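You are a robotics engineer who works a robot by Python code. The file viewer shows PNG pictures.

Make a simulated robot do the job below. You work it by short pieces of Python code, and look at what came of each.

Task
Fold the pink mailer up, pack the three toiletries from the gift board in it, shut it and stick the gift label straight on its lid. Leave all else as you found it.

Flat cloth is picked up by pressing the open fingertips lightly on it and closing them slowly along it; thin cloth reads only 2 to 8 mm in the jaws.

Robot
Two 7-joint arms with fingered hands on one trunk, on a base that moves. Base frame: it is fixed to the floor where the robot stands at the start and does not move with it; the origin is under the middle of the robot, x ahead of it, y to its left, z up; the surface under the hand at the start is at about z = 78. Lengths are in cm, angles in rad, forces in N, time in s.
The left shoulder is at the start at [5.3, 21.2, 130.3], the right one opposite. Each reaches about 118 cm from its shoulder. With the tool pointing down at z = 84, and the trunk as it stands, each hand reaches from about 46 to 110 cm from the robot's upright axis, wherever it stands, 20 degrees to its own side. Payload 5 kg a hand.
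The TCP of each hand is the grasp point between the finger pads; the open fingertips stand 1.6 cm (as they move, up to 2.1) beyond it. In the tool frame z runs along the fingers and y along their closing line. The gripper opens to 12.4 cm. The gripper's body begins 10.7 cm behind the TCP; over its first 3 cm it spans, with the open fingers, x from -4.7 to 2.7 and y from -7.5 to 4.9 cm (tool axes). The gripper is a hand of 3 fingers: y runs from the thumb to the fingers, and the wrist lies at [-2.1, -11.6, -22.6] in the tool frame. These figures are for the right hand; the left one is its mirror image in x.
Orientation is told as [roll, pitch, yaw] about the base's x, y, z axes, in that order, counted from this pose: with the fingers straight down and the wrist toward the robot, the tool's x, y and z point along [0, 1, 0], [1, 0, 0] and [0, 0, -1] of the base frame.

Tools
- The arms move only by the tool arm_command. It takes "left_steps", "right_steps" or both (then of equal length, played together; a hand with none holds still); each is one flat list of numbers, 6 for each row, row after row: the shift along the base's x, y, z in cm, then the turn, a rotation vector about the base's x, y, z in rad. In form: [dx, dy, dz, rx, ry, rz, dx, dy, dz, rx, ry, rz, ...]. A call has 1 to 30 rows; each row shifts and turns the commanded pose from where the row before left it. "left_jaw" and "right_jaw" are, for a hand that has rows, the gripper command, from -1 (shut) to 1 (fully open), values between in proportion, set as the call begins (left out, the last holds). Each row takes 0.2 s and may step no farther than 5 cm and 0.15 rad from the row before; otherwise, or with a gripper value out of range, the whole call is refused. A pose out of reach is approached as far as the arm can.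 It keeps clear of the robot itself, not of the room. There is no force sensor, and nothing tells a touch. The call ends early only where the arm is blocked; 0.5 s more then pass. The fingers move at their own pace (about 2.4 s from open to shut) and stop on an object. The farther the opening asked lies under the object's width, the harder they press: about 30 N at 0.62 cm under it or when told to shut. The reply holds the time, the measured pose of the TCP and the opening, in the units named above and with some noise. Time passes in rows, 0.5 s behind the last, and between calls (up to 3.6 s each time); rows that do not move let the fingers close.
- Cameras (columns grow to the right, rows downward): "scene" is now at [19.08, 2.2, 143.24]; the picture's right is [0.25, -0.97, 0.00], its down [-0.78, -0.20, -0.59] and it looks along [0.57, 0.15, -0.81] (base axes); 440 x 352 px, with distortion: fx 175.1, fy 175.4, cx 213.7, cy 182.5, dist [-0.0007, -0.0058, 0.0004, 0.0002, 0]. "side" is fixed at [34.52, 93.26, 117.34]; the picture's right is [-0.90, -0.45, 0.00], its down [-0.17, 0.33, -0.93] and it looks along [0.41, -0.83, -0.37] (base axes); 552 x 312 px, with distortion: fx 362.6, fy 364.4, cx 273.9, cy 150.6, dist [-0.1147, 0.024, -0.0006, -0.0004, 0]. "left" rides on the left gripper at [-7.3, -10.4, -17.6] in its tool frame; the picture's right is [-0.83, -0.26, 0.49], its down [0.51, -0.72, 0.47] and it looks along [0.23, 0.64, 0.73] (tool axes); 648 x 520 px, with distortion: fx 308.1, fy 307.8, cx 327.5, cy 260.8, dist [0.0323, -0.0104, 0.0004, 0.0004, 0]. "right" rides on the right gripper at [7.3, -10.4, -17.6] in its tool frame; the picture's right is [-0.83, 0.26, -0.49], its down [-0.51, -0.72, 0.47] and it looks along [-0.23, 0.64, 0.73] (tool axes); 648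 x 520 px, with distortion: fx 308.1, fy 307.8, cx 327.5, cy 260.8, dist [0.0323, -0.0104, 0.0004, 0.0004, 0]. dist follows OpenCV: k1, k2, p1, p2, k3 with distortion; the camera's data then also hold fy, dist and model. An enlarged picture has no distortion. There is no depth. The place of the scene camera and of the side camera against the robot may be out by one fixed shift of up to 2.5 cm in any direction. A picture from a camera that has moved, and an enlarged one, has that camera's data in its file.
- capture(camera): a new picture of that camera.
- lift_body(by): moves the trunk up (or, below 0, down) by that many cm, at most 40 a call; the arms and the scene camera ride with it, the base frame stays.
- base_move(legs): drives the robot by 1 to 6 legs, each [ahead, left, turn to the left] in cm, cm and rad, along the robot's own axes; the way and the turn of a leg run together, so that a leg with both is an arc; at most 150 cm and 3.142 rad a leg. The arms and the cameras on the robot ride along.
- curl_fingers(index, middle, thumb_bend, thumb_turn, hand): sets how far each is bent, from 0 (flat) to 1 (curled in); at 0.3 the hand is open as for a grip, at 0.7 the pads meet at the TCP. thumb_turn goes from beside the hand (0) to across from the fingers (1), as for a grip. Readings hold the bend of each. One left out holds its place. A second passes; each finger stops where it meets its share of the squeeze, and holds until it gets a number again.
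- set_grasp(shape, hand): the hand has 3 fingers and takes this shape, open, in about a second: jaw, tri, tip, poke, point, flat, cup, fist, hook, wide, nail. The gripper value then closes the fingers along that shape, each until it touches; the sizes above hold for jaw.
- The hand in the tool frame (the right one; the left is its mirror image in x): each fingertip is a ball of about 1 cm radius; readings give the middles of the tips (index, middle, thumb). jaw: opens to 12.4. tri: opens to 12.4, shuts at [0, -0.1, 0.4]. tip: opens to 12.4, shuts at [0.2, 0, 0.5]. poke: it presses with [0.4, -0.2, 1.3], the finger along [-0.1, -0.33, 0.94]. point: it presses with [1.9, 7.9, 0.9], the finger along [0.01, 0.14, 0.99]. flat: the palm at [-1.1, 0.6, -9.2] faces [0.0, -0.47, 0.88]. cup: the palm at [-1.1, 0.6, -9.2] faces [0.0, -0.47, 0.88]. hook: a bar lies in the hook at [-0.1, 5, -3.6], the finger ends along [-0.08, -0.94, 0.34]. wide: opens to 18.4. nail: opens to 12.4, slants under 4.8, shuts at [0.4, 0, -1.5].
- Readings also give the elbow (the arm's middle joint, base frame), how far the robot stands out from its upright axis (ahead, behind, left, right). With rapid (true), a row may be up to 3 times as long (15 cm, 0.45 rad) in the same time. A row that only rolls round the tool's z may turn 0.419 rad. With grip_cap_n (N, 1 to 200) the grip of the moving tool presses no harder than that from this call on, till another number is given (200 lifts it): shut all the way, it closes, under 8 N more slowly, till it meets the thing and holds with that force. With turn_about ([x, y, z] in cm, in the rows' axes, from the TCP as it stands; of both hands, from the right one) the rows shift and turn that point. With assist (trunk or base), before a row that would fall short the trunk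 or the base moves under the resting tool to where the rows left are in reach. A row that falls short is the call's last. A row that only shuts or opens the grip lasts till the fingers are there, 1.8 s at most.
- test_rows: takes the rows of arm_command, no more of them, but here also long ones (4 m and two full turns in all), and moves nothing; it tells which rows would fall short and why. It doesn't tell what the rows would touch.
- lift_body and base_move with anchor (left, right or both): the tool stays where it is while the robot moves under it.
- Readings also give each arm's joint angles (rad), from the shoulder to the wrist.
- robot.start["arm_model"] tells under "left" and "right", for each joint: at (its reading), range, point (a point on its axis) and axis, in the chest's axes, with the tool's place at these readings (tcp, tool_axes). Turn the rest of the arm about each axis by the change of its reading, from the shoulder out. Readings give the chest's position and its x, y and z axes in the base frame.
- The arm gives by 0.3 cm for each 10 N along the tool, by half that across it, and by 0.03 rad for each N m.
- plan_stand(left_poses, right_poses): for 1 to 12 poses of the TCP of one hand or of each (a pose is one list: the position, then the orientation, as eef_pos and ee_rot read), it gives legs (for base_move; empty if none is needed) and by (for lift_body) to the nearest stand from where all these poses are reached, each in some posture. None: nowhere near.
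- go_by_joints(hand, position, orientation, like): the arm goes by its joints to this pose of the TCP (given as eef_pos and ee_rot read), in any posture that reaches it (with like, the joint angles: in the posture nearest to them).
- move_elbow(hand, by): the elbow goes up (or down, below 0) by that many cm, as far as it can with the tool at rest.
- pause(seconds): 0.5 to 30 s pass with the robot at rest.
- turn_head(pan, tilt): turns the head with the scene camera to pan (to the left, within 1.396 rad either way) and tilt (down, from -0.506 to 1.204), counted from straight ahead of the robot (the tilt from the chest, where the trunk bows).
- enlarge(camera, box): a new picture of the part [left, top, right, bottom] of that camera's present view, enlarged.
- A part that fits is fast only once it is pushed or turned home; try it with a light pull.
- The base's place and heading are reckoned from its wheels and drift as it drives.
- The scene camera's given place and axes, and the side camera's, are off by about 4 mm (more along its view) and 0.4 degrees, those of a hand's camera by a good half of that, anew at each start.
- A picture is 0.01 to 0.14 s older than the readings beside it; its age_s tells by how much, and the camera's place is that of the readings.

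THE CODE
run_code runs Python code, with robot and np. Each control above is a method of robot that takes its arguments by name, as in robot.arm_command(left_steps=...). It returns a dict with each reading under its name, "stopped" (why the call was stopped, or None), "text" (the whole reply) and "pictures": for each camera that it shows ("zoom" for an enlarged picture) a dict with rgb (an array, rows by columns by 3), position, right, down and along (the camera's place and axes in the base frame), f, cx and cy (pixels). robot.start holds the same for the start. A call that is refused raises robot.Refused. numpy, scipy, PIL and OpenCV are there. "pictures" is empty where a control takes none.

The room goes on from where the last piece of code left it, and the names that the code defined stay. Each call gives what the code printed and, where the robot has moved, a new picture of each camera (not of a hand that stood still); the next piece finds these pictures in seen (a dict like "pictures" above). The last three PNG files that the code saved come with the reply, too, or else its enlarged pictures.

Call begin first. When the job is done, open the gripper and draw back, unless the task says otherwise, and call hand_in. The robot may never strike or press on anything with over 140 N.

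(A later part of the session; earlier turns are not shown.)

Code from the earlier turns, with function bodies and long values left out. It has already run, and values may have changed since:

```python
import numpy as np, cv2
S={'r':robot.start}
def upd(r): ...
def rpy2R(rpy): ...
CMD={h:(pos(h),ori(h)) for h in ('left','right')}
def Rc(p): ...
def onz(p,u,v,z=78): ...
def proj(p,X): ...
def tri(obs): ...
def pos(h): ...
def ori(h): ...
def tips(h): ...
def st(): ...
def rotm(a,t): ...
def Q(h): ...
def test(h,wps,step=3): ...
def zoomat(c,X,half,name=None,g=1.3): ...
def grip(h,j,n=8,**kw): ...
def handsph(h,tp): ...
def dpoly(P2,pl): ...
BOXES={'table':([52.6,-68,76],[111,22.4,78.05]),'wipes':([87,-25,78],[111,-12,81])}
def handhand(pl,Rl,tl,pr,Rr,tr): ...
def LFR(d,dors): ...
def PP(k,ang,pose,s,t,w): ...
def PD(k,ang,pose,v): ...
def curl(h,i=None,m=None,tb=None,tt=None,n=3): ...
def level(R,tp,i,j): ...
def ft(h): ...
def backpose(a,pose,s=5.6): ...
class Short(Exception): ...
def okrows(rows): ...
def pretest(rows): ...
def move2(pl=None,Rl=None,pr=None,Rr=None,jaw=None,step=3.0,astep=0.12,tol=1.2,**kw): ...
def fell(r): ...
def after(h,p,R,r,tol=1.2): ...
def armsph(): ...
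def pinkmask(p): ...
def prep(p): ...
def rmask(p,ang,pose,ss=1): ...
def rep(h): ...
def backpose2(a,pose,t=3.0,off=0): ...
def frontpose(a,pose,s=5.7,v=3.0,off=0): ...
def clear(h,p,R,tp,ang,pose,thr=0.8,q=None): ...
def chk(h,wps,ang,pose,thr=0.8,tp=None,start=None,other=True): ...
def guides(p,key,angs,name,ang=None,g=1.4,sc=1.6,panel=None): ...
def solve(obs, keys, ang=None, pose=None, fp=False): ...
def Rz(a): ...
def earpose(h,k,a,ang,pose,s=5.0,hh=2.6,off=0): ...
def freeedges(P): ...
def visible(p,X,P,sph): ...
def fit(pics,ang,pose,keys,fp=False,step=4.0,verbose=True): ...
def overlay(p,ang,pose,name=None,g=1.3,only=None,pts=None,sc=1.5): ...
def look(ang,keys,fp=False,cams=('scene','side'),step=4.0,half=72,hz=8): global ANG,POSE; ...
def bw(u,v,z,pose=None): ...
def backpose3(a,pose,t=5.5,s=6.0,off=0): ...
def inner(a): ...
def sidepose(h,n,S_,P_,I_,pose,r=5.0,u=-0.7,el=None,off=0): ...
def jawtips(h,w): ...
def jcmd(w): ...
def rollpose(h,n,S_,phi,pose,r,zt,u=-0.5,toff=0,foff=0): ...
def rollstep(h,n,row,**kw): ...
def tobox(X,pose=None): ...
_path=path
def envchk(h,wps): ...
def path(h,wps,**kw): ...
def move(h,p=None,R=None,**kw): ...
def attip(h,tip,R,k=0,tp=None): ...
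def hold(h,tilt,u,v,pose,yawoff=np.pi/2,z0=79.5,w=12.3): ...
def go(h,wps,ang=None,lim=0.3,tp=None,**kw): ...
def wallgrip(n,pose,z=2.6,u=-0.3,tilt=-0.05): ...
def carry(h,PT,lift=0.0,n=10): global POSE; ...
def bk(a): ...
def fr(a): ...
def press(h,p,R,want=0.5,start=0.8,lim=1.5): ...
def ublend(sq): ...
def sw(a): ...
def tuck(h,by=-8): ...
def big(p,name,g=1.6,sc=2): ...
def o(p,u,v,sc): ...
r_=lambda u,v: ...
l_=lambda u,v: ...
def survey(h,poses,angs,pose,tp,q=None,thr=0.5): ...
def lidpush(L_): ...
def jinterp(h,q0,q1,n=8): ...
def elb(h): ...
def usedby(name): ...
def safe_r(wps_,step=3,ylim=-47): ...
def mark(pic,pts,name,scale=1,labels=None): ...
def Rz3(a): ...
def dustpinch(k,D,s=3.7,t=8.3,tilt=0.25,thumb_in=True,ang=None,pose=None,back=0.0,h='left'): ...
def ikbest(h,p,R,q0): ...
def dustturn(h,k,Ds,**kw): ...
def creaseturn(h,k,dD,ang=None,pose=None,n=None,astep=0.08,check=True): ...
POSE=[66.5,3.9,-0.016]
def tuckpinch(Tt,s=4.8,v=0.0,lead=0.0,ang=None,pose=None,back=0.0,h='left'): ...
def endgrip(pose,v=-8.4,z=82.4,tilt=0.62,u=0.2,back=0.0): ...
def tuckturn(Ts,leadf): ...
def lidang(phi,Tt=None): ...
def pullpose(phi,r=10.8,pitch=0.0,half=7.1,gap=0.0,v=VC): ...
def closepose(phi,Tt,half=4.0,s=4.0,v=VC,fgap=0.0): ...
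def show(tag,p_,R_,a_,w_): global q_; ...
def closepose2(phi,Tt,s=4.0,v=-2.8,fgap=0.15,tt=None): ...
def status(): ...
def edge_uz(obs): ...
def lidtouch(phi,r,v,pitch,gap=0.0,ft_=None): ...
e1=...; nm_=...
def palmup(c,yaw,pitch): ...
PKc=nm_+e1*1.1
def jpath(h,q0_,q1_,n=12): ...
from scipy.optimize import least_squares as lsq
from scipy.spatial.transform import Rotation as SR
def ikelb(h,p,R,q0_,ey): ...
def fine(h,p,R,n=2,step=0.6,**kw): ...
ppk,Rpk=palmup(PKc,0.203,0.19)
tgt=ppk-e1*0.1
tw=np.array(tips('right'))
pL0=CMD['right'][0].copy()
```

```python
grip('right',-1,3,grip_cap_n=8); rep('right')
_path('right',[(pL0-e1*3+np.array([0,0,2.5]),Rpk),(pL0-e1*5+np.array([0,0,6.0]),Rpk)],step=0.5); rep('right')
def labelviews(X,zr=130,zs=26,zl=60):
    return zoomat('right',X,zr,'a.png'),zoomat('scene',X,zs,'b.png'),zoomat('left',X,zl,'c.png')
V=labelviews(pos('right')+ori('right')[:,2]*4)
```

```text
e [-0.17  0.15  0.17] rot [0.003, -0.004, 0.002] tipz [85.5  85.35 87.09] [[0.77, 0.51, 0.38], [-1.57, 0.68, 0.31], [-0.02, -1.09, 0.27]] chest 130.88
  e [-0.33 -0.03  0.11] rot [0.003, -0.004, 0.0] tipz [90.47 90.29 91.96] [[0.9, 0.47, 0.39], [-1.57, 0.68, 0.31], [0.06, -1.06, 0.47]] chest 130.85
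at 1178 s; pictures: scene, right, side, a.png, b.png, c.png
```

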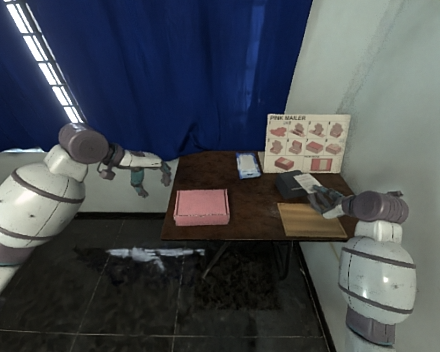

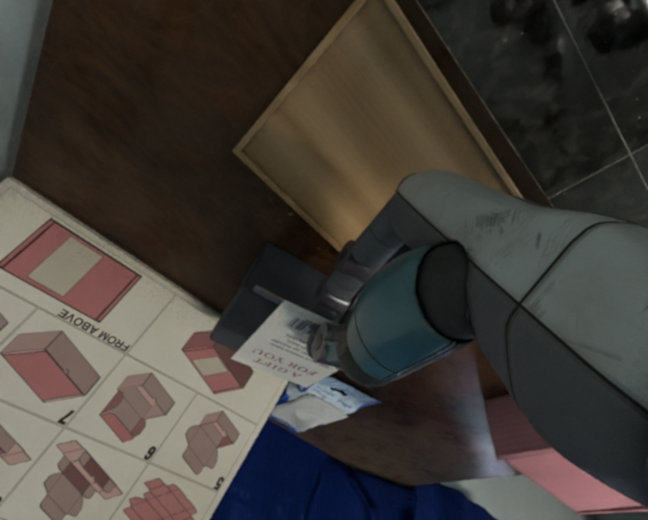

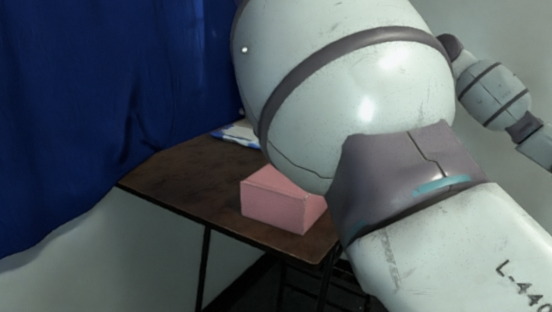

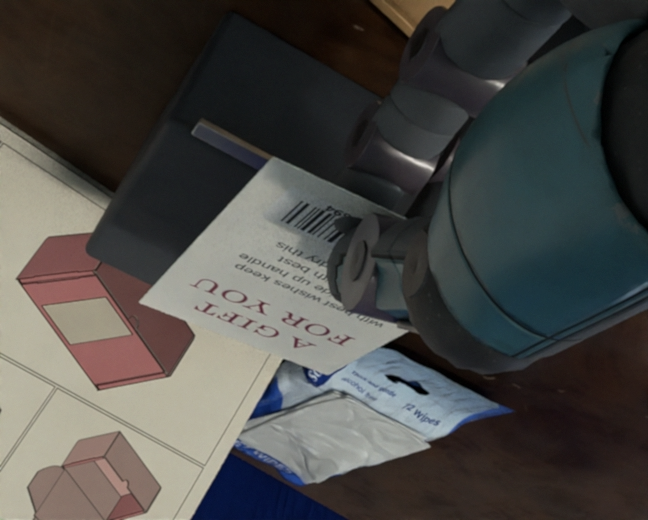

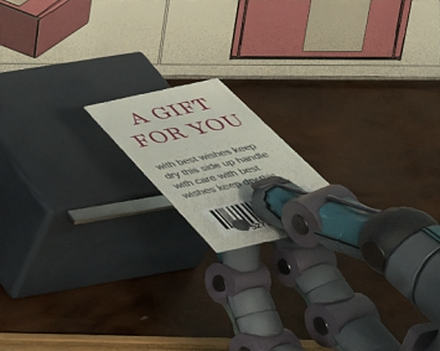

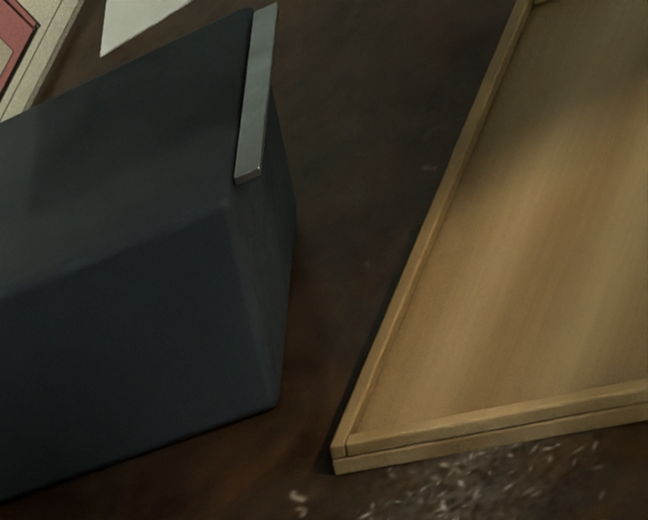

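```python
LABC={'NL':np.array([-5.75,3.8,0]),'NR':np.array([-5.75,-3.8,0]),'FL':np.array([5.75,3.8,0]),'FR':np.array([5.75,-3.8,0])}
def fitlabel(obs,x0,flat=None):
    def rs(xx):
        Rm=SR.from_rotvec(xx[3:]).as_matrix()
        out=[]
        for pic,k_,u_,v_ in obs:
            X_=xx[:3]+Rm@LABC[k_]; uv=np.ravel(proj(pic,X_))
            dist=np.linalg.norm(X_-pic['position']); f_=pic['f']
            out+=list((uv[:2]-[u_,v_])*dist/f_)
        return np.array(out)
    r_4=lsq(rs,x0); Rm=SR.from_rotvec(r_4.x[3:]).as_matrix()
    print('res',np.round(r_4.fun,2)); return r_4.x[:3],Rm
print(V[0].keys())
cL,RL_=fitlabel([(V[0],'NR',273,157),(V[0],'FR',139,302),(V[0],'FL',323,378),(V[1],'FL',83,106),(V[1],'FR',219,78),(V[1],'NL',219,254),(V[2],'FL',102,56)],np.r_[pos('right')+ori('right')[:,2]*5,0,0.15,0.2])
LT=(ori('right').T@(cL-pos('right')),ori('right').T@RL_)
print('label centre in tool',np.round(LT[0],2)); print(np.round(LT[1],3)); print('world ypr',np.round(SR.from_matrix(RL_).as_euler('ZYX'),3))
ph_,Rh_=palmup(bw(-4.6,-2,17),POSE[2],0.27)
qb,e_=ikelb('right',ph_,Rh_,np.array([0.94,0.38,-1.14,2.11,0.09,-1.7,-1.99]),-37); print(np.round(qb,2),e_)
qa,e_=ikelb('right',*palmup(np.array([68,-37,99.]),0.2,0.19),Q('right'),-30); print(np.round(qa,2),e_)
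JP=jpath('right',Q('right'),qa,3)+jpath('right',qa,qb,24)
for p_,R_,eb,wr in JP[::2]: print(np.round(p_,1),'labeltip',np.round(p_+R_[:,2]*11,0),'elb',np.round(eb,0),'wr',np.round(wr,0),'cam',np.round(p_+R_@np.array([7.3,-10.4,-17.6]),0))
```

```text
dict_keys(['position', 'right', 'down', 'along', 'f', 'cx', 'cy', 'age_s', 'rgb'])
res [ 0.04 -0.02 -0.06  0.01  0.18 -0.05  0.11  0.03 -0.    0.01  0.02 -0.02 -0.15  0.  ]
label centre in tool [-0.   -0.67  4.78]
[[-0.01 -1.   -0.08]
 [-0.08  0.08 -0.99]
 [ 1.   -0.   -0.08]]
world ypr [ 0.21  0.11 -0.07]
[ 1.16  0.41 -1.24  2.19  0.28 -1.8  -1.84] 1.6502284451828033e-14
[ 0.54  0.16  0.35  2.19  0.45 -1.72  2.83] 2.87897420759301e-14
[ 67.7 -38.6  93.8] labeltip [ 78. -36.  92.] elb [ 13. -31.  84.] wr [ 48. -41. 109.] cam [ 54. -49. 107.]
[ 67.6 -37.1  99.1] labeltip [ 78. -35.  97.] elb [ 17. -30.  84.] wr [ 48. -39. 115.] cam [ 54. -47. 113.]
[ 69.7 -29.  101.5] labeltip [ 79. -24.  99.] elb [ 19. -31.  85.] wr [ 50. -34. 117.] cam [ 59. -40. 117.]
[ 70.1 -21.4 102.9] labeltip [ 77. -14.  99.] elb [ 21. -31.  86.] wr [ 52. -29. 118.] cam [ 62. -30. 121.]
[ 69.1 -14.7 103.2] labeltip [73. -6. 97.] elb [ 24. -32.  87.] wr [ 53. -24. 120.] cam [ 62. -20. 123.]
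[ 67.3  -9.5 102.6] labeltip [69. -2. 94.] elb [ 26. -32.  88.] wr [ 53. -20. 121.] cam [ 60. -12. 123.]
[ 65.3  -5.9 101.5] labeltip [66. -1. 91.] elb [ 28. -33.  89.] wr [ 53. -15. 122.] cam [ 56.  -5. 121.]
[ 63.5  -3.7 100.2] labeltip [64. -2. 89.] elb [ 30. -33.  91.] wr [ 52. -11. 122.] cam [ 51.  -1. 118.]
[62.3 -2.5 99. ] labeltip [64. -4. 88.] elb [ 31. -34.  92.] wr [ 51.  -7. 121.] cam [ 47.   0. 114.]
[61.8 -1.7 98.3] labeltip [66. -6. 89.] elb [ 33. -34.  93.] wr [ 49.  -3. 120.] cam [ 45.  -0. 111.]
[61.7 -0.9 97.8] labeltip [68. -6. 90.] elb [ 35. -35.  95.] wr [ 48.  -0. 119.] cam [ 43.  -2. 109.]
[61.8  0.4 97.4] labeltip [70. -4. 92.] elb [ 36. -36.  96.] wr [ 46.   2. 117.] cam [ 44.  -4. 109.]
[61.6  2.  96.7] labeltip [72. -0. 93.] elb [ 37. -36.  98.] wr [ 44.   4. 115.] cam [ 45.  -5. 109.]
[61.   3.9 95.3] labeltip [72.  4. 92.] elb [ 38. -37.  99.] wr [ 42.   5. 112.] cam [ 47.  -4. 110.]
at 1178 s; pictures: none, as the robot has not moved
```

```python
SKIP=set()
JP1=jpath('right',Q('right'),qa,3); JP2=jpath('right',qa,qb,28)
wps_=[(w[0],w[1]) for w in JP1]
for i_,w in enumerate(JP2):
    a_=(i_+1)/28; wps_.append((w[0]+np.array([0,0,4.0*np.sin(np.pi*a_)**2+2.0*a_]),w[1]))
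print(min((p_+R_[:,2]*11)[2] for p_,R_ in wps_[3:]))
print(test('right',wps_[:29])[:200])
path('right',wps_[:3],step=1.5,astep=0.1); rep('right')
for j_ in range(3,31,7):
    path('right',wps_[j_:j_+7],step=1.5,astep=0.1); print(np.round(pos('right'),1),np.round(elb('right'),0),np.round(Q('right'),2),S['r']['right_gripper_width'])
V=labelviews(pos('right')+ori('right')[:,2]*4,zr=170,zs=40,zl=150)
```

```text
93.14757271796176
29 every row is in reach
right fingertips at the last pose, as now bent (base frame): [[55.7, 27.3, 98.1], [56.5, 29.6, 98.6], [56.4, 27.5, 99.8]]
every row is in reach
right fingertips at the last pose, as now bent (base frame): [[55.7, 27.3, 98.1], [56.5, 29.6, 98.6], [56.4, 27.5, 99.8]]
  e [-0.26  0.06  0.19] rot [0.012, -0.003, 0.001] tipz [ 98.73  98.56 100.23] [[0.9, 0.47, 0.39], [-1.57, 0.68, 0.31], [0.06, -1.06, 0.47]] chest 130.89
[ 69.  -14.7 106. ] [ 26. -46.  94.] [ 0.8   0.56 -0.28  2.2   0.62 -1.62  2.  ] 0.02
[ 63.4  -3.6 105.4] [ 38. -47. 106.] [ 1.23  0.62 -0.83  2.2   0.68 -1.63  0.93] 0.02
[ 61.7  -0.9 101.7] [ 45. -44. 115.] [ 1.54  0.56 -1.34  2.21  0.65 -1.59 -0.19] 0.02
[61.   4.  97.4] [ 50. -38. 124.] [ 1.82  0.43 -1.85  2.21  0.65 -1.54 -1.28] 0.02
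at 1198 s; pictures: scene, right, side, a.png, b.png, c.png
```

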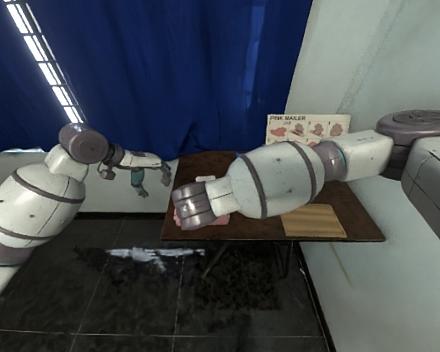

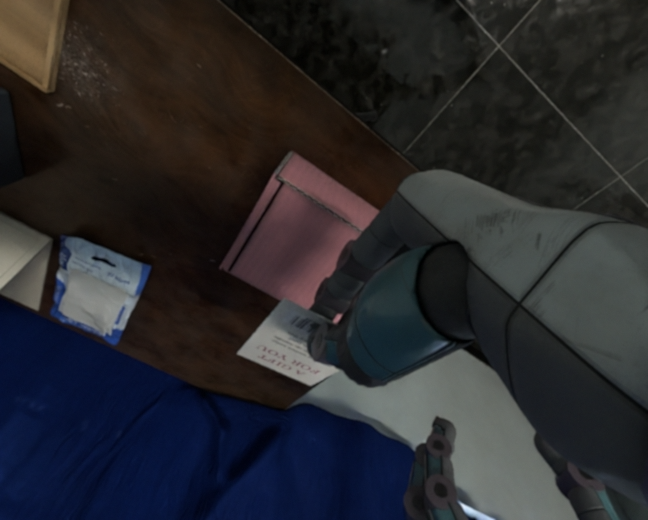

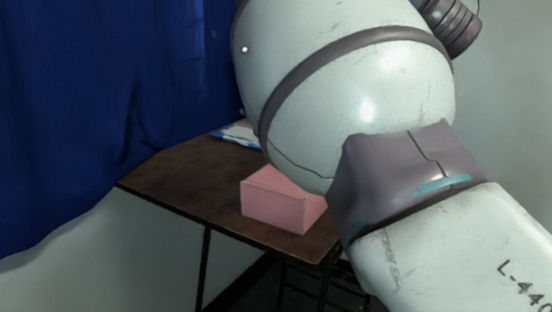

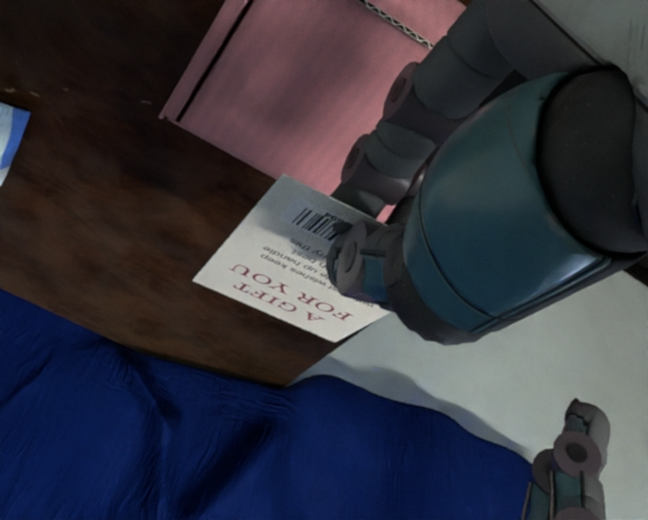

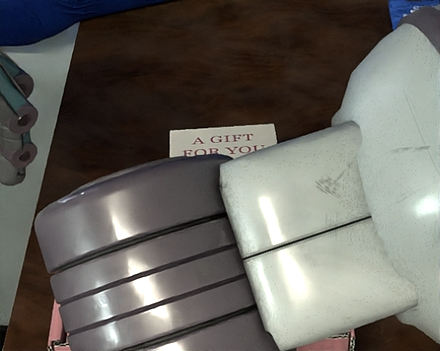

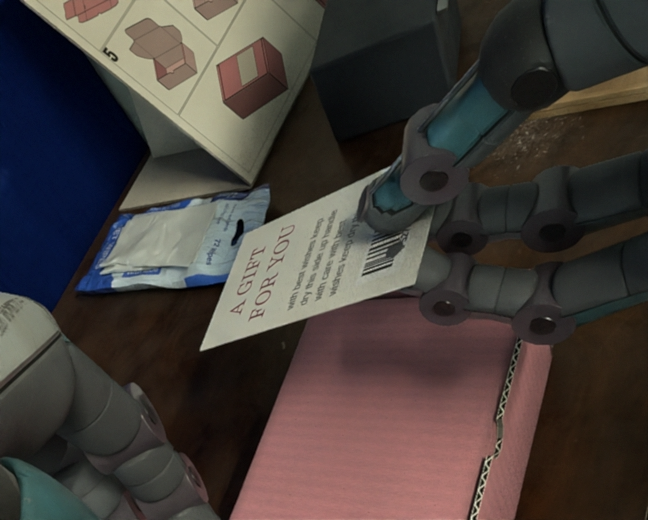

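```python
cL,RL_=fitlabel([(V[0],'NR',283,175),(V[0],'FR',193,280),(V[0],'FL',334,342),(V[1],'FL',169,131),(V[1],'FR',274,124),(V[2],'FL',200,351),(V[2],'NL',416,285),(V[2],'FR',246,239)],np.r_[pos('right')+ori('right')[:,2]*5,0,0.2,0.05])
LT=(ori('right').T@(cL-pos('right')),ori('right').T@RL_)
print('label centre in tool',np.round(LT[0],2)); print(np.round(LT[1],3)); print('world ypr',np.round(SR.from_matrix(RL_).as_euler('ZYX'),3))
def intool(pic,u_,v_,xt,h='right'):
    P1=onz(pic,u_,v_,95.0); P2=onz(pic,u_,v_,90.0); a_=ori(h).T@(P1-pos(h)); b_=ori(h).T@(P2-pos(h))
    t_=(xt-a_[0])/(b_[0]-a_[0]); return np.round(a_+t_*(b_-a_),2)
print('mid DIP',intool(V[2],443,309,-2.6),'edge',intool(V[2],443,326,-2.6),'PIP',intool(V[2],543,326,-2.7),'edge',intool(V[2],543,345,-2.7))
print('idx DIP',intool(V[2],461,240,-0.15),'PIP',intool(V[2],560,235,-0.2))
upd(robot.set_grasp(shape='poke',hand='left')); rep('left')
POKE=np.array(ft('left'))[0]; print(POKE)
```

```text
res [ 0.02 -0.07  0.04 -0.11  0.1  -0.08  0.01 -0.05 -0.02 -0.01 -0.08  0.09 -0.05 -0.05 -0.08 -0.17]
label centre in tool [ 0.03 -0.37  4.46]
[[-0.05 -1.   -0.03]
 [-0.02  0.03 -1.  ]
 [ 1.   -0.04 -0.03]]
world ypr [ 0.09  0.24 -0.01]
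mid DIP [-2.6   2.21 -1.1 ] edge [-2.6   3.08 -0.65] PIP [-2.7   4.18 -4.09] edge [-2.7   5.17 -3.71]
idx DIP [-0.15  1.29 -1.68] PIP [-0.2   2.45 -4.87]
  e [-0.   -0.23  0.17] rot [-0.004, 0.001, -0.003] tipz [ 97.6  103.51 102.79] [[-0.41, 0.79, 0.57], [1.3, -0.41, -5.34], [-1.27, 0.02, -4.62]] chest 130.91
[-0.41  0.79  0.57]
at 1200 s; pictures: scene, left, side
```

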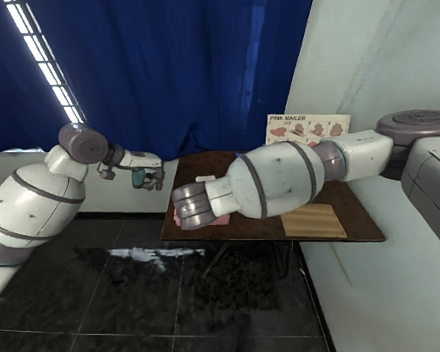

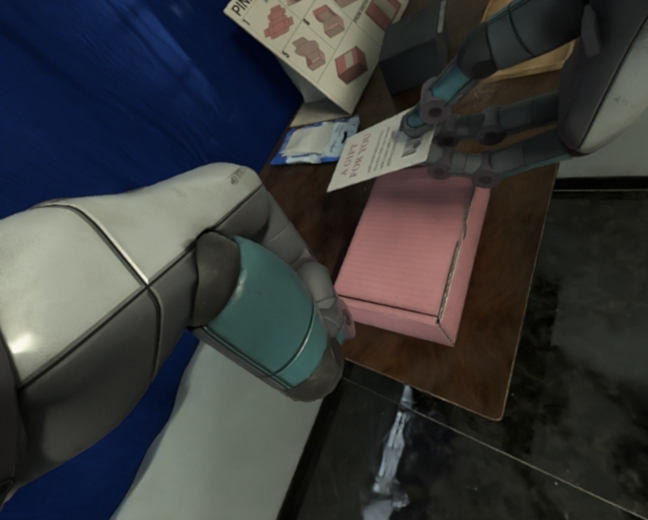

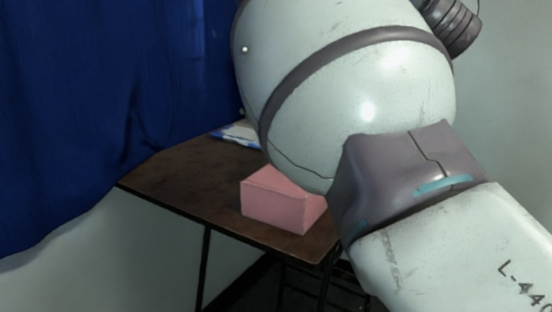

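```python
SL=0.36; ZLID=7.43; UF=5.8; VL=-2.0
def labelpose(lift=0.0,slope=SL,du=0,dv=0,dyaw=0,LT_=None):
    LT_=LT_ or LT
    Rl_=Rz3(POSE[2]+dyaw)@rotm([0,1,0],slope)
    far=bw(UF+du,VL+dv,ZLID+lift)
    c=far-Rl_@np.array([5.75,0,0])
    Rh_=Rl_@LT_[1].T
    return c-Rh_@LT_[0],Rh_
p_,R_=labelpose(2.0); print(np.round(p_,2),np.round(R_,2),np.round(tobox(p_),2))
tuck('right',-12)
path('right',[(p_+np.array([0,0,3.]),R_),(p_,R_)],step=1.0,astep=0.06); rep('right')
RP=rpy2R([0,0,-np.pi/2+POSE[2]])
def pokepose(u,v,z,R=None):
    R=RP if R is None else R
    return bw(u,v,z)-R@POKE,R
tpk=np.array(ft('left'))
pl_,_=pokepose(8.0,2.0,16)
print(handhand(pl_,RP,tpk,pos('right'),ori('right'),jawtips('right',0)),handhand(pokepose(5.3,-2,8.6)[0],RP,tpk,*labelpose(0),jawtips('right',0)))
go('left',[(np.array([72,20,98.]),rpy2R([0,0,-1.2])),(pl_,RP)],step=2.5,tp=tpk); rep('left')
st()
V=[zoomat('right',bw(2,-3,8),190,'a.png'),zoomat('scene',bw(0,0,8),40,'b.png'),zoomat('left',bw(0,-3,8),190,'c.png')]
```

```text
[62.1   4.19 90.94] [[-0.   -0.38  0.93]
 [-1.    0.01 -0.  ]
 [-0.01 -0.93 -0.38]] [-3.85 -1.76 12.79]
elbow [ 45.84 -39.14 112.92] [ 1.53  0.46 -1.56  2.21  0.52 -1.7  -1.52]
  e [-0.07 -0.05  0.12] rot [0.007, -0.006, 0.004] tipz [90.4  90.28 91.99] [[1.01, 0.49, 0.52], [-1.41, 0.7, 0.39], [0.04, -1.12, 0.3]] chest 130.89
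('idx_tip', 'thb_tip', np.float64(10.3)) ('idx_dist', 'thb_tip', np.float64(6.1))
  e [-0.05 -0.23  0.01] rot [-0.0, 0.008, 0.003] tipz [ 94.35 100.36  99.65] [[-0.54, 0.08, 0.38], [1.31, -0.45, -5.64], [-0.79, -0.46, -4.91]] chest 130.89
left [74.08  9.1  94.73] [-0.01  0.   -1.52] w 0.01 poke bend [0.71, 0.93, 1.0, 1.0] elb [ 38.7   40.3  101.94] q [ 1.18  0.44 -0.59  1.51  1.31 -1.58 -0.86] 
   tips [[73.54, 8.99, 94.35], [75.41, 9.61, 100.36], [73.3, 9.52, 99.65]]
right [62.02  4.19 91.06] [-0.04  1.19  3.11] w 0.02 jaw bend [0.71, 0.71, 0.69, 1.0] elb [ 44.95 -38.35 110.05] q [ 1.47  0.44 -1.56  2.09  0.56 -1.63 -1.52] 
   tips [[62.32, 3.19, 90.4], [62.12, 5.61, 90.28], [62.71, 4.14, 91.99]]
t 1205.7 base [-5.45, 32.6, -0.112] chest [  3.19   0.11 130.89]
at 1206 s; pictures: scene, right, left, side, a.png, b.png, c.png
```

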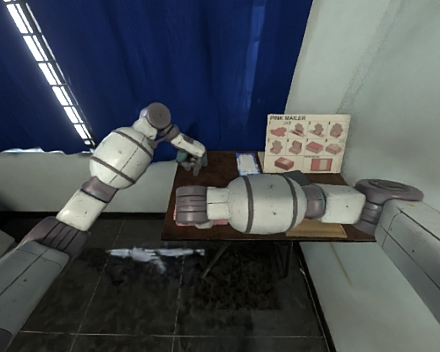

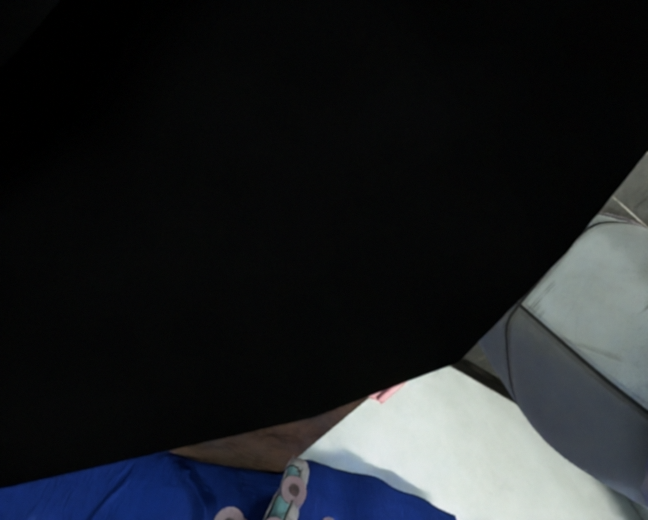

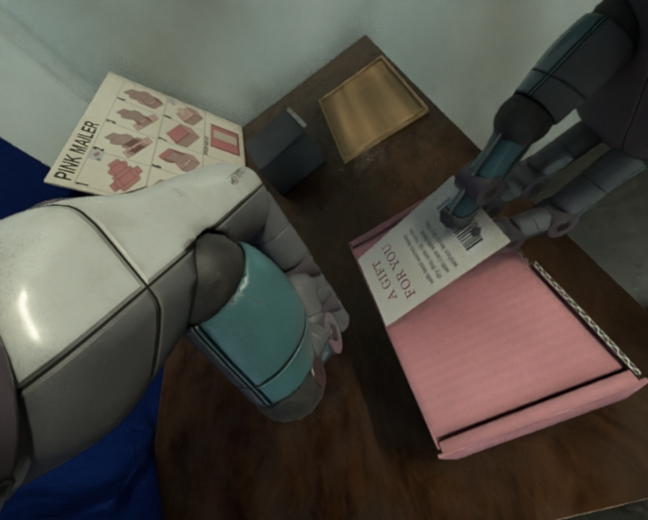

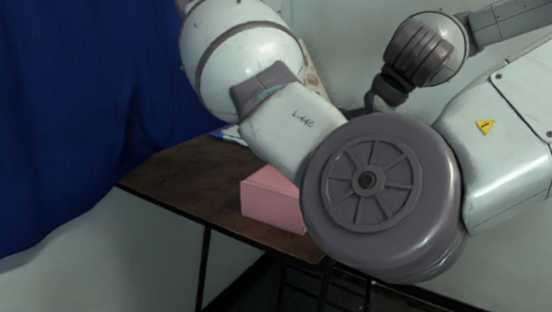

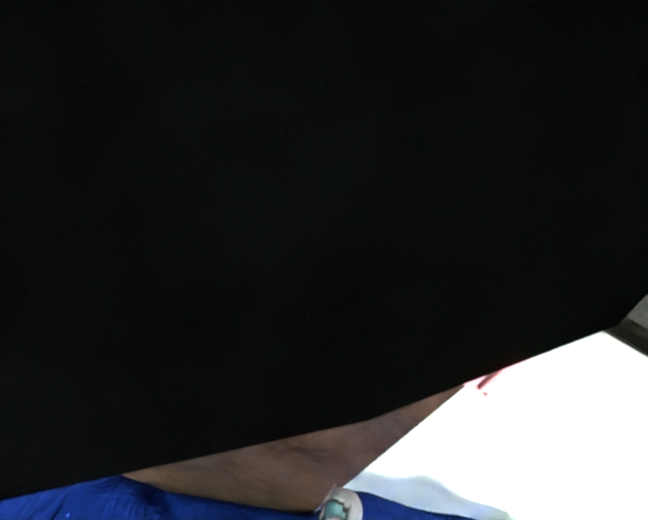

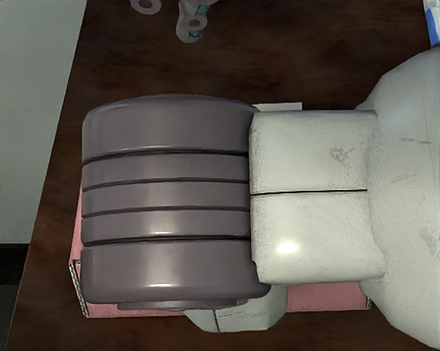

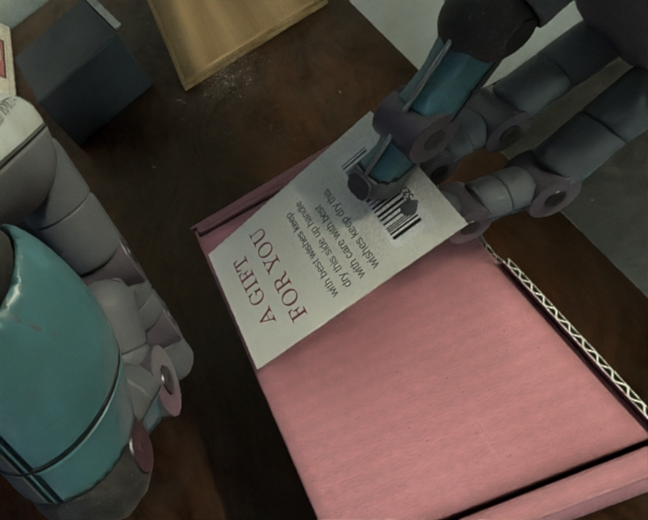

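```python
tuck('right',16); st()
V=[zoomat('right',bw(2,-3,8),190,'a.png'),zoomat('scene',bw(0,0,8),40,'b.png'),zoomat('left',bw(0,1,8),230,'c.png')]
```

```text
elbow [ 50.53 -35.71 125.1 ] [ 1.85  0.37 -1.96  2.09  0.74 -1.4  -1.22]
left [74.07  9.06 94.72] [-0.    0.   -1.52] w 0.01 poke bend [0.71, 0.93, 1.0, 1.0] elb [ 38.7   40.3  101.94] q [ 1.17  0.44 -0.59  1.51  1.31 -1.58 -0.86] 
   tips [[73.54, 8.95, 94.34], [75.38, 9.58, 100.35], [73.28, 9.47, 99.63]]
right [61.88  4.13 91.29] [-0.04  1.19  3.11] w 0.02 jaw bend [0.71, 0.71, 0.69, 1.0] elb [ 50.53 -35.71 125.1 ] q [ 1.85  0.37 -1.96  2.09  0.74 -1.4  -1.22] 
   tips [[62.18, 3.13, 90.63], [61.98, 5.55, 90.51], [62.57, 4.08, 92.22]]
t 1207.4 base [-5.45, 32.6, -0.112] chest [  3.18   0.06 130.95]
at 1207 s; pictures: scene, side, a.png, b.png, c.png
```

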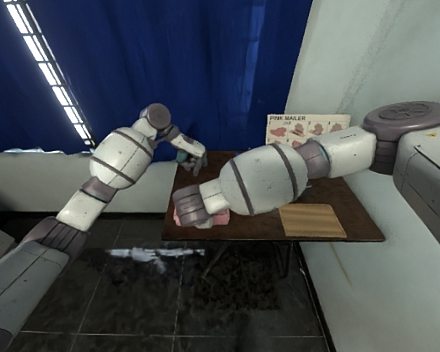

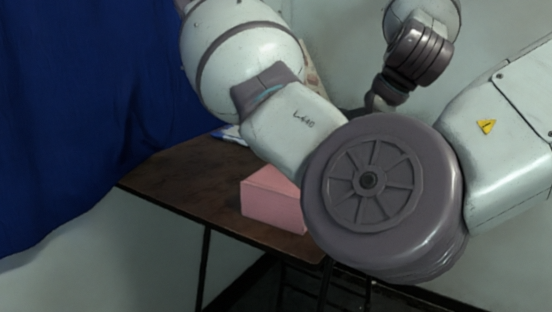

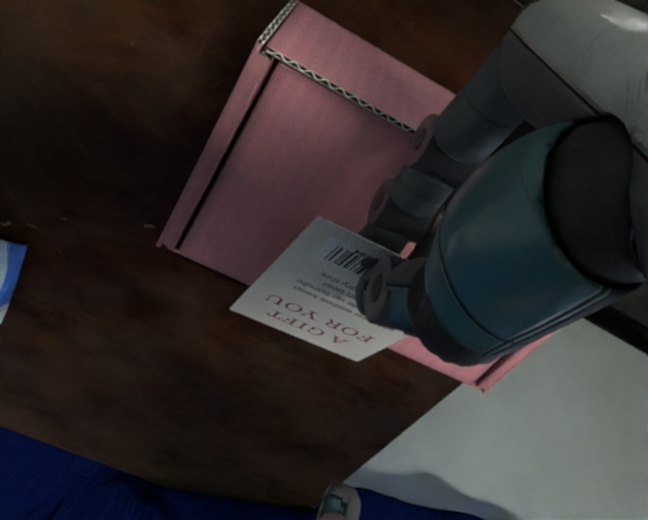

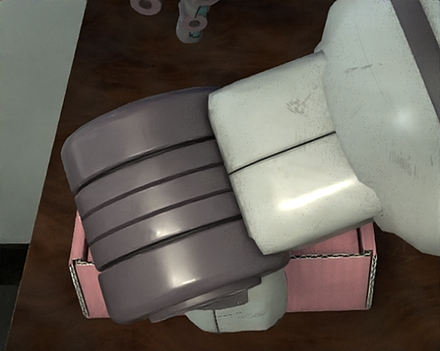

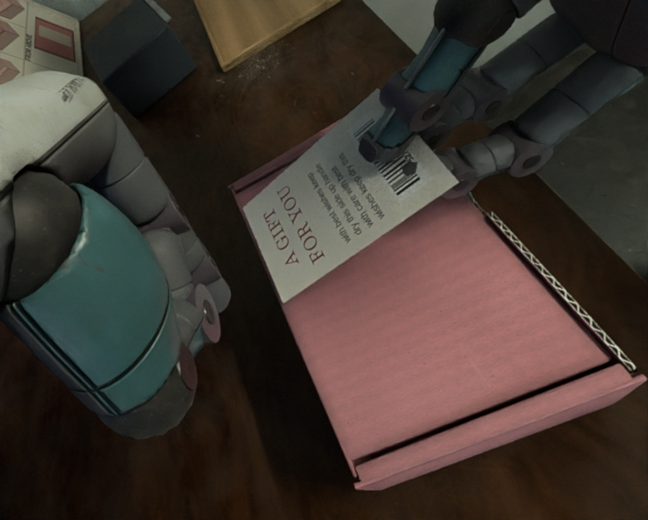

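```python
def relmeasure(ob):
    Pn={}
    for k_,o_2 in ob.items():
        X_,rr=tri(o_2); Pn[k_]=X_; print(k_,np.round(X_,2),rr,np.round(tobox(X_),2))
    return Pn
Pn=relmeasure({'bBL':[(V[2],356,488),(V[0],484,392)],'bBR':[(V[2],228,187),(V[0],157,245)],
 'FL':[(V[2],283,303),(V[0],356,361)],'FR':[(V[2],243,209),(V[0],230,309)],'NR':[(V[2],378,88),(V[0],319,216)]})
def yawv(a,b): d=a-b; return np.arctan2(-d[0],d[1])
print('box back edge yaw',round(yawv(Pn['bBL'],Pn['bBR']),4),'len',round(np.linalg.norm(Pn['bBL']-Pn['bBR']),2))
print('label far edge yaw',round(yawv(Pn['FL'],Pn['FR']),4),'len',round(np.linalg.norm(Pn['FL']-Pn['FR']),2))
d_=Pn['FR']-Pn['NR']; print('label side yaw',round(np.arctan2(d_[1],d_[0]),4),'slope',round(np.arcsin(-d_[2]/np.linalg.norm(d_)),3),'len',round(np.linalg.norm(d_),2))
cL,RL_=fitlabel([(V[0],'NR',319,216),(V[0],'FR',230,309),(V[0],'FL',356,361),(V[2],'FL',283,303),(V[2],'FR',243,209),(V[2],'NL',459,182),(V[2],'NR',378,88)],np.r_[pos('right')+ori('right')[:,2]*5,0,0.3,0.05])
print('ypr',np.round(SR.from_matrix(RL_).as_euler('ZYX'),3),'far mid',np.round(tobox(cL+RL_@[5.75,0,0]),2))
LT2=(ori('right').T@(cL-pos('right')),ori('right').T@RL_); print(np.round(LT2[0],2)); print(np.round(LT2[1],3))
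for nm,(pic,u_,v_) in {'L front-left top':(V[2],646,379),'L back-left':(V[2],356,488),'L back-right':(V[2],228,187),'R front-right top':(V[0],259,42),'R back-right':(V[0],157,245),'R back-left':(V[0],484,392),'lid FL (left)':(V[2],612,358),'lid BL (left)':(V[2],355,461),'lid BR (right)':(V[0],178,250)}.items():
    print(nm,np.round(tobox(onz(pic,u_,v_,85.55)),2))
```

```text
bBL [72.05 17.35 85.25] [0.09, 0.09] [ 6.71 10.9   7.1 ]
bBR [72.93 -4.46 85.39] [0.03, 0.03] [  6.55 -10.92   7.24]
FL [71.62  7.79 87.74] [0.07, 0.07] [5.84 1.37 9.59]
FR [71.81  0.34 88.06] [0.05, 0.05] [ 5.67 -6.08  9.91]
NR [61.02  0.17 91.9 ] [0.02, 0.02] [-5.12 -5.74 13.75]
box back edge yaw 0.0404 len 21.82
label far edge yaw 0.0256 len 7.46
label side yaw 0.0161 slope 0.342 len 11.46
res [ 0.02 -0.02 -0.02 -0.07  0.13 -0.   -0.06  0.04 -0.07 -0.06 -0.02  0.01 -0.01 -0.03]
ypr [ 0.01  0.34 -0.04] far mid [ 5.77 -2.35  9.74]
[ 0.15 -0.29  4.67]
[[-0.01 -1.   -0.06]
 [-0.04  0.06 -1.  ]
 [ 1.   -0.   -0.04]]
L front-left top [-6.94 11.06  7.4 ]
L back-left [ 6.58 10.98  7.4 ]
L back-right [  6.5  -10.75   7.4 ]
R front-right top [ -6.98 -10.79   7.4 ]
R back-right [  6.42 -10.93   7.4 ]
R back-left [ 6.47 10.58  7.4 ]
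lid FL (left) [-6.5  9.9  7.4]
lid BL (left) [6.07 9.91 7.4 ]
lid BR (right) [ 6.12 -9.84  7.4 ]
at 1207 s; pictures: none, as the robot has not moved
```

```python
c_=bw(-0.2,0.03,0); POSE=[c_[0],c_[1],0.042]
LT=LT2; UF=5.75; ZLID=7.35
p_,R_=labelpose(0.8); print(np.round(tobox(p_),2))
e_=pos('right')-CMD['right'][0]; Rerr=ori('right')@CMD['right'][1].T; print(np.round(e_,2),np.round(SR.from_matrix(Rerr).as_rotvec(),3))
move('right',p_-e_,Rerr.T@R_,step=0.4,astep=0.03); print(np.round(pos('right')-p_,2),np.round(SR.from_matrix(ori('right')@R_.T).as_rotvec(),3))
V=[zoomat('right',bw(2,-3,8),190,'a.png'),zoomat('left',bw(-5,-1,8.5),70,'b.png'),zoomat('left',bw(0,1,8),230,'c.png')]
```

```text
[-4.04 -1.83 11.72]
[-0.22 -0.06  0.35] [ 0.01 -0.01  0.  ]
err right [-0.3  -0.13  0.34]
[-0.08 -0.06 -0.  ] [-0. -0. -0.]
at 1209 s; pictures: scene, right, side, a.png, b.png, c.png
```

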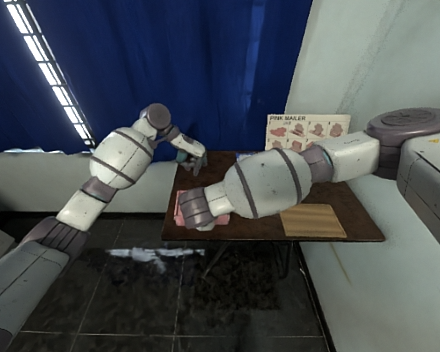

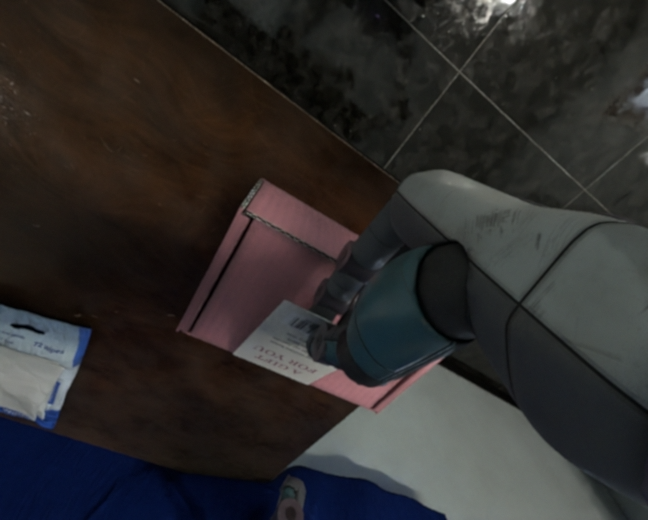

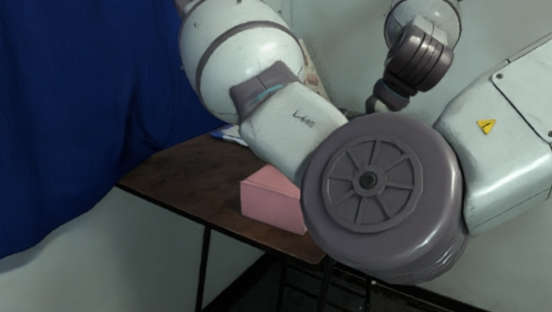

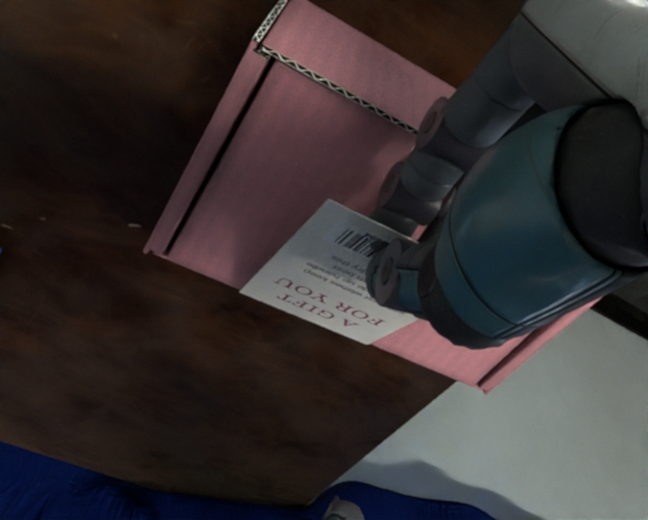

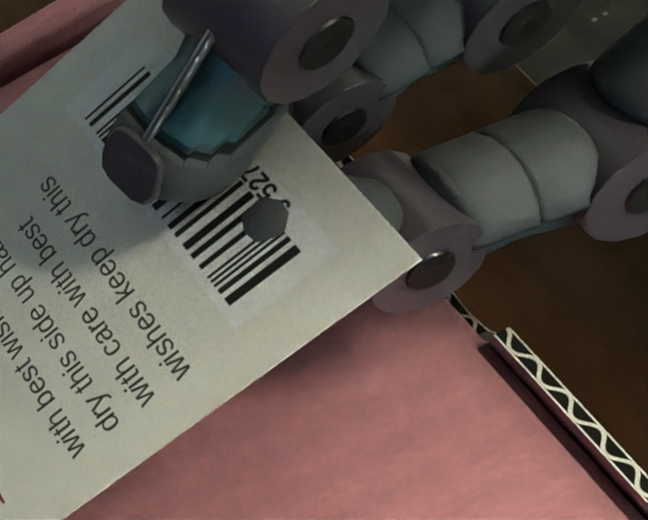

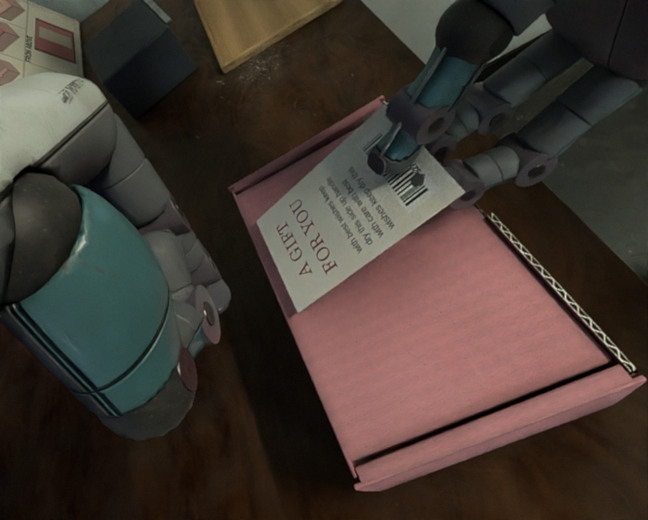

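```python
Pn=relmeasure({'bBL':[(V[2],356,488),(V[0],486,393)],'bBR':[(V[2],228,187),(V[0],143,251)],'bFR':[(V[2],383,96),(V[0],253,43)],
 'FL':[(V[2],298,313),(V[0],367,344)],'FR':[(V[2],257,222),(V[0],240,291)],'NR':[(V[2],387,102),(V[0],329,199)]})
print('box back edge yaw',round(yawv(Pn['bBL'],Pn['bBR']),4),'label far edge yaw',round(yawv(Pn['FL'],Pn['FR']),4))
d_=Pn['FR']-Pn['NR']; print('label side yaw',round(np.arctan2(d_[1],d_[0]),4),'slope',round(np.arcsin(-d_[2]/np.linalg.norm(d_)),3),'len',round(np.linalg.norm(d_),2))
cL,RL_=fitlabel([(V[0],'NR',329,199),(V[0],'FR',240,291),(V[0],'FL',367,344),(V[2],'FL',298,313),(V[2],'FR',257,222),(V[2],'NL',465,192),(V[2],'NR',387,102)],np.r_[pos('right')+ori('right')[:,2]*5,0,0.3,0.05])
print('ypr',np.round(SR.from_matrix(RL_).as_euler('ZYX'),3),'far mid',np.round(tobox(cL+RL_@[5.75,0,0]),2))
```

```text
bBL [71.98 17.33 85.39] [0.09, 0.09] [ 6.78 10.9   7.24]
bBR [72.83 -4.37 85.61] [0.02, 0.02] [  6.72 -10.82   7.46]
bFR [59.45 -4.79 85.77] [0.11, 0.11] [ -6.66 -10.68   7.62]
FL [71.2   8.15 86.47] [0.07, 0.07] [5.62 1.76 8.32]
FR [71.5   0.68 86.5 ] [0.06, 0.06] [ 5.6  -5.72  8.35]
NR [60.76  0.17 90.61] [0.09, 0.09] [-5.14 -5.78 12.46]
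box back edge yaw 0.039 label far edge yaw 0.0397
label side yaw 0.0471 slope 0.365 len 11.5
res [ 0.09 -0.01 -0.01 -0.09  0.1   0.   -0.07  0.02 -0.07 -0.06  0.06 -0.02 -0.11  0.01]
ypr [ 0.04  0.37 -0.  ] far mid [ 5.62 -2.    8.32]
at 1209 s; pictures: none, as the robot has not moved
```

```python
POKE=np.array(ft('left'))[0]; tpk=np.array(ft('left')); print(POKE)
pl_,_=pokepose(5.6,-2.0,12.0)
go('left',[(pokepose(7.0,-1.5,15)[0],RP),(pl_,RP)],step=1.2,tp=tpk); rep('left')
uu=np.array([np.cos(POSE[2]),np.sin(POSE[2]),0]); vv=np.array([-np.sin(POSE[2]),np.cos(POSE[2]),0])
pr0=pos('right').copy(); cr0=CMD['right'][0].copy(); Rr0=CMD['right'][1].copy()
move('right',cr0+uu*0.1+np.array([0,0,-0.55]),Rr0,step=0.2); print(np.round(pos('right')-pr0,2))
move('right',cr0+uu*0.1+np.array([0,0,-0.95]),Rr0,step=0.15); print(np.round(pos('right')-pr0,2)); rep('right')
V=[zoomat('right',bw(2,-3,8),190,'a.png'),zoomat('right',bw(5.7,-3.5,7.5),60,'b.png'),zoomat('left',bw(0,-1,8),230,'c.png')]
```

```text
[-0.54  0.08  0.38]
  e [-0.12 -0.18 -0.03] rot [-0.0, 0.004, 0.005] tipz [90.12 96.13 95.41] [[-0.54, 0.08, 0.38], [1.31, -0.45, -5.64], [-0.79, -0.46, -4.91]] chest 130.92
[ 0.29  0.12 -0.59]
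[ 0.34 -0.02 -1.15]
  e [-0.06 -0.16  0.13] rot [0.003, -0.008, 0.0] tipz [88.01 87.98 89.63] [[1.01, 0.49, 0.52], [-1.41, 0.7, 0.39], [0.04, -1.12, 0.3]] chest 131.04
at 1212 s; pictures: scene, right, left, side, a.png, b.png, c.png
```

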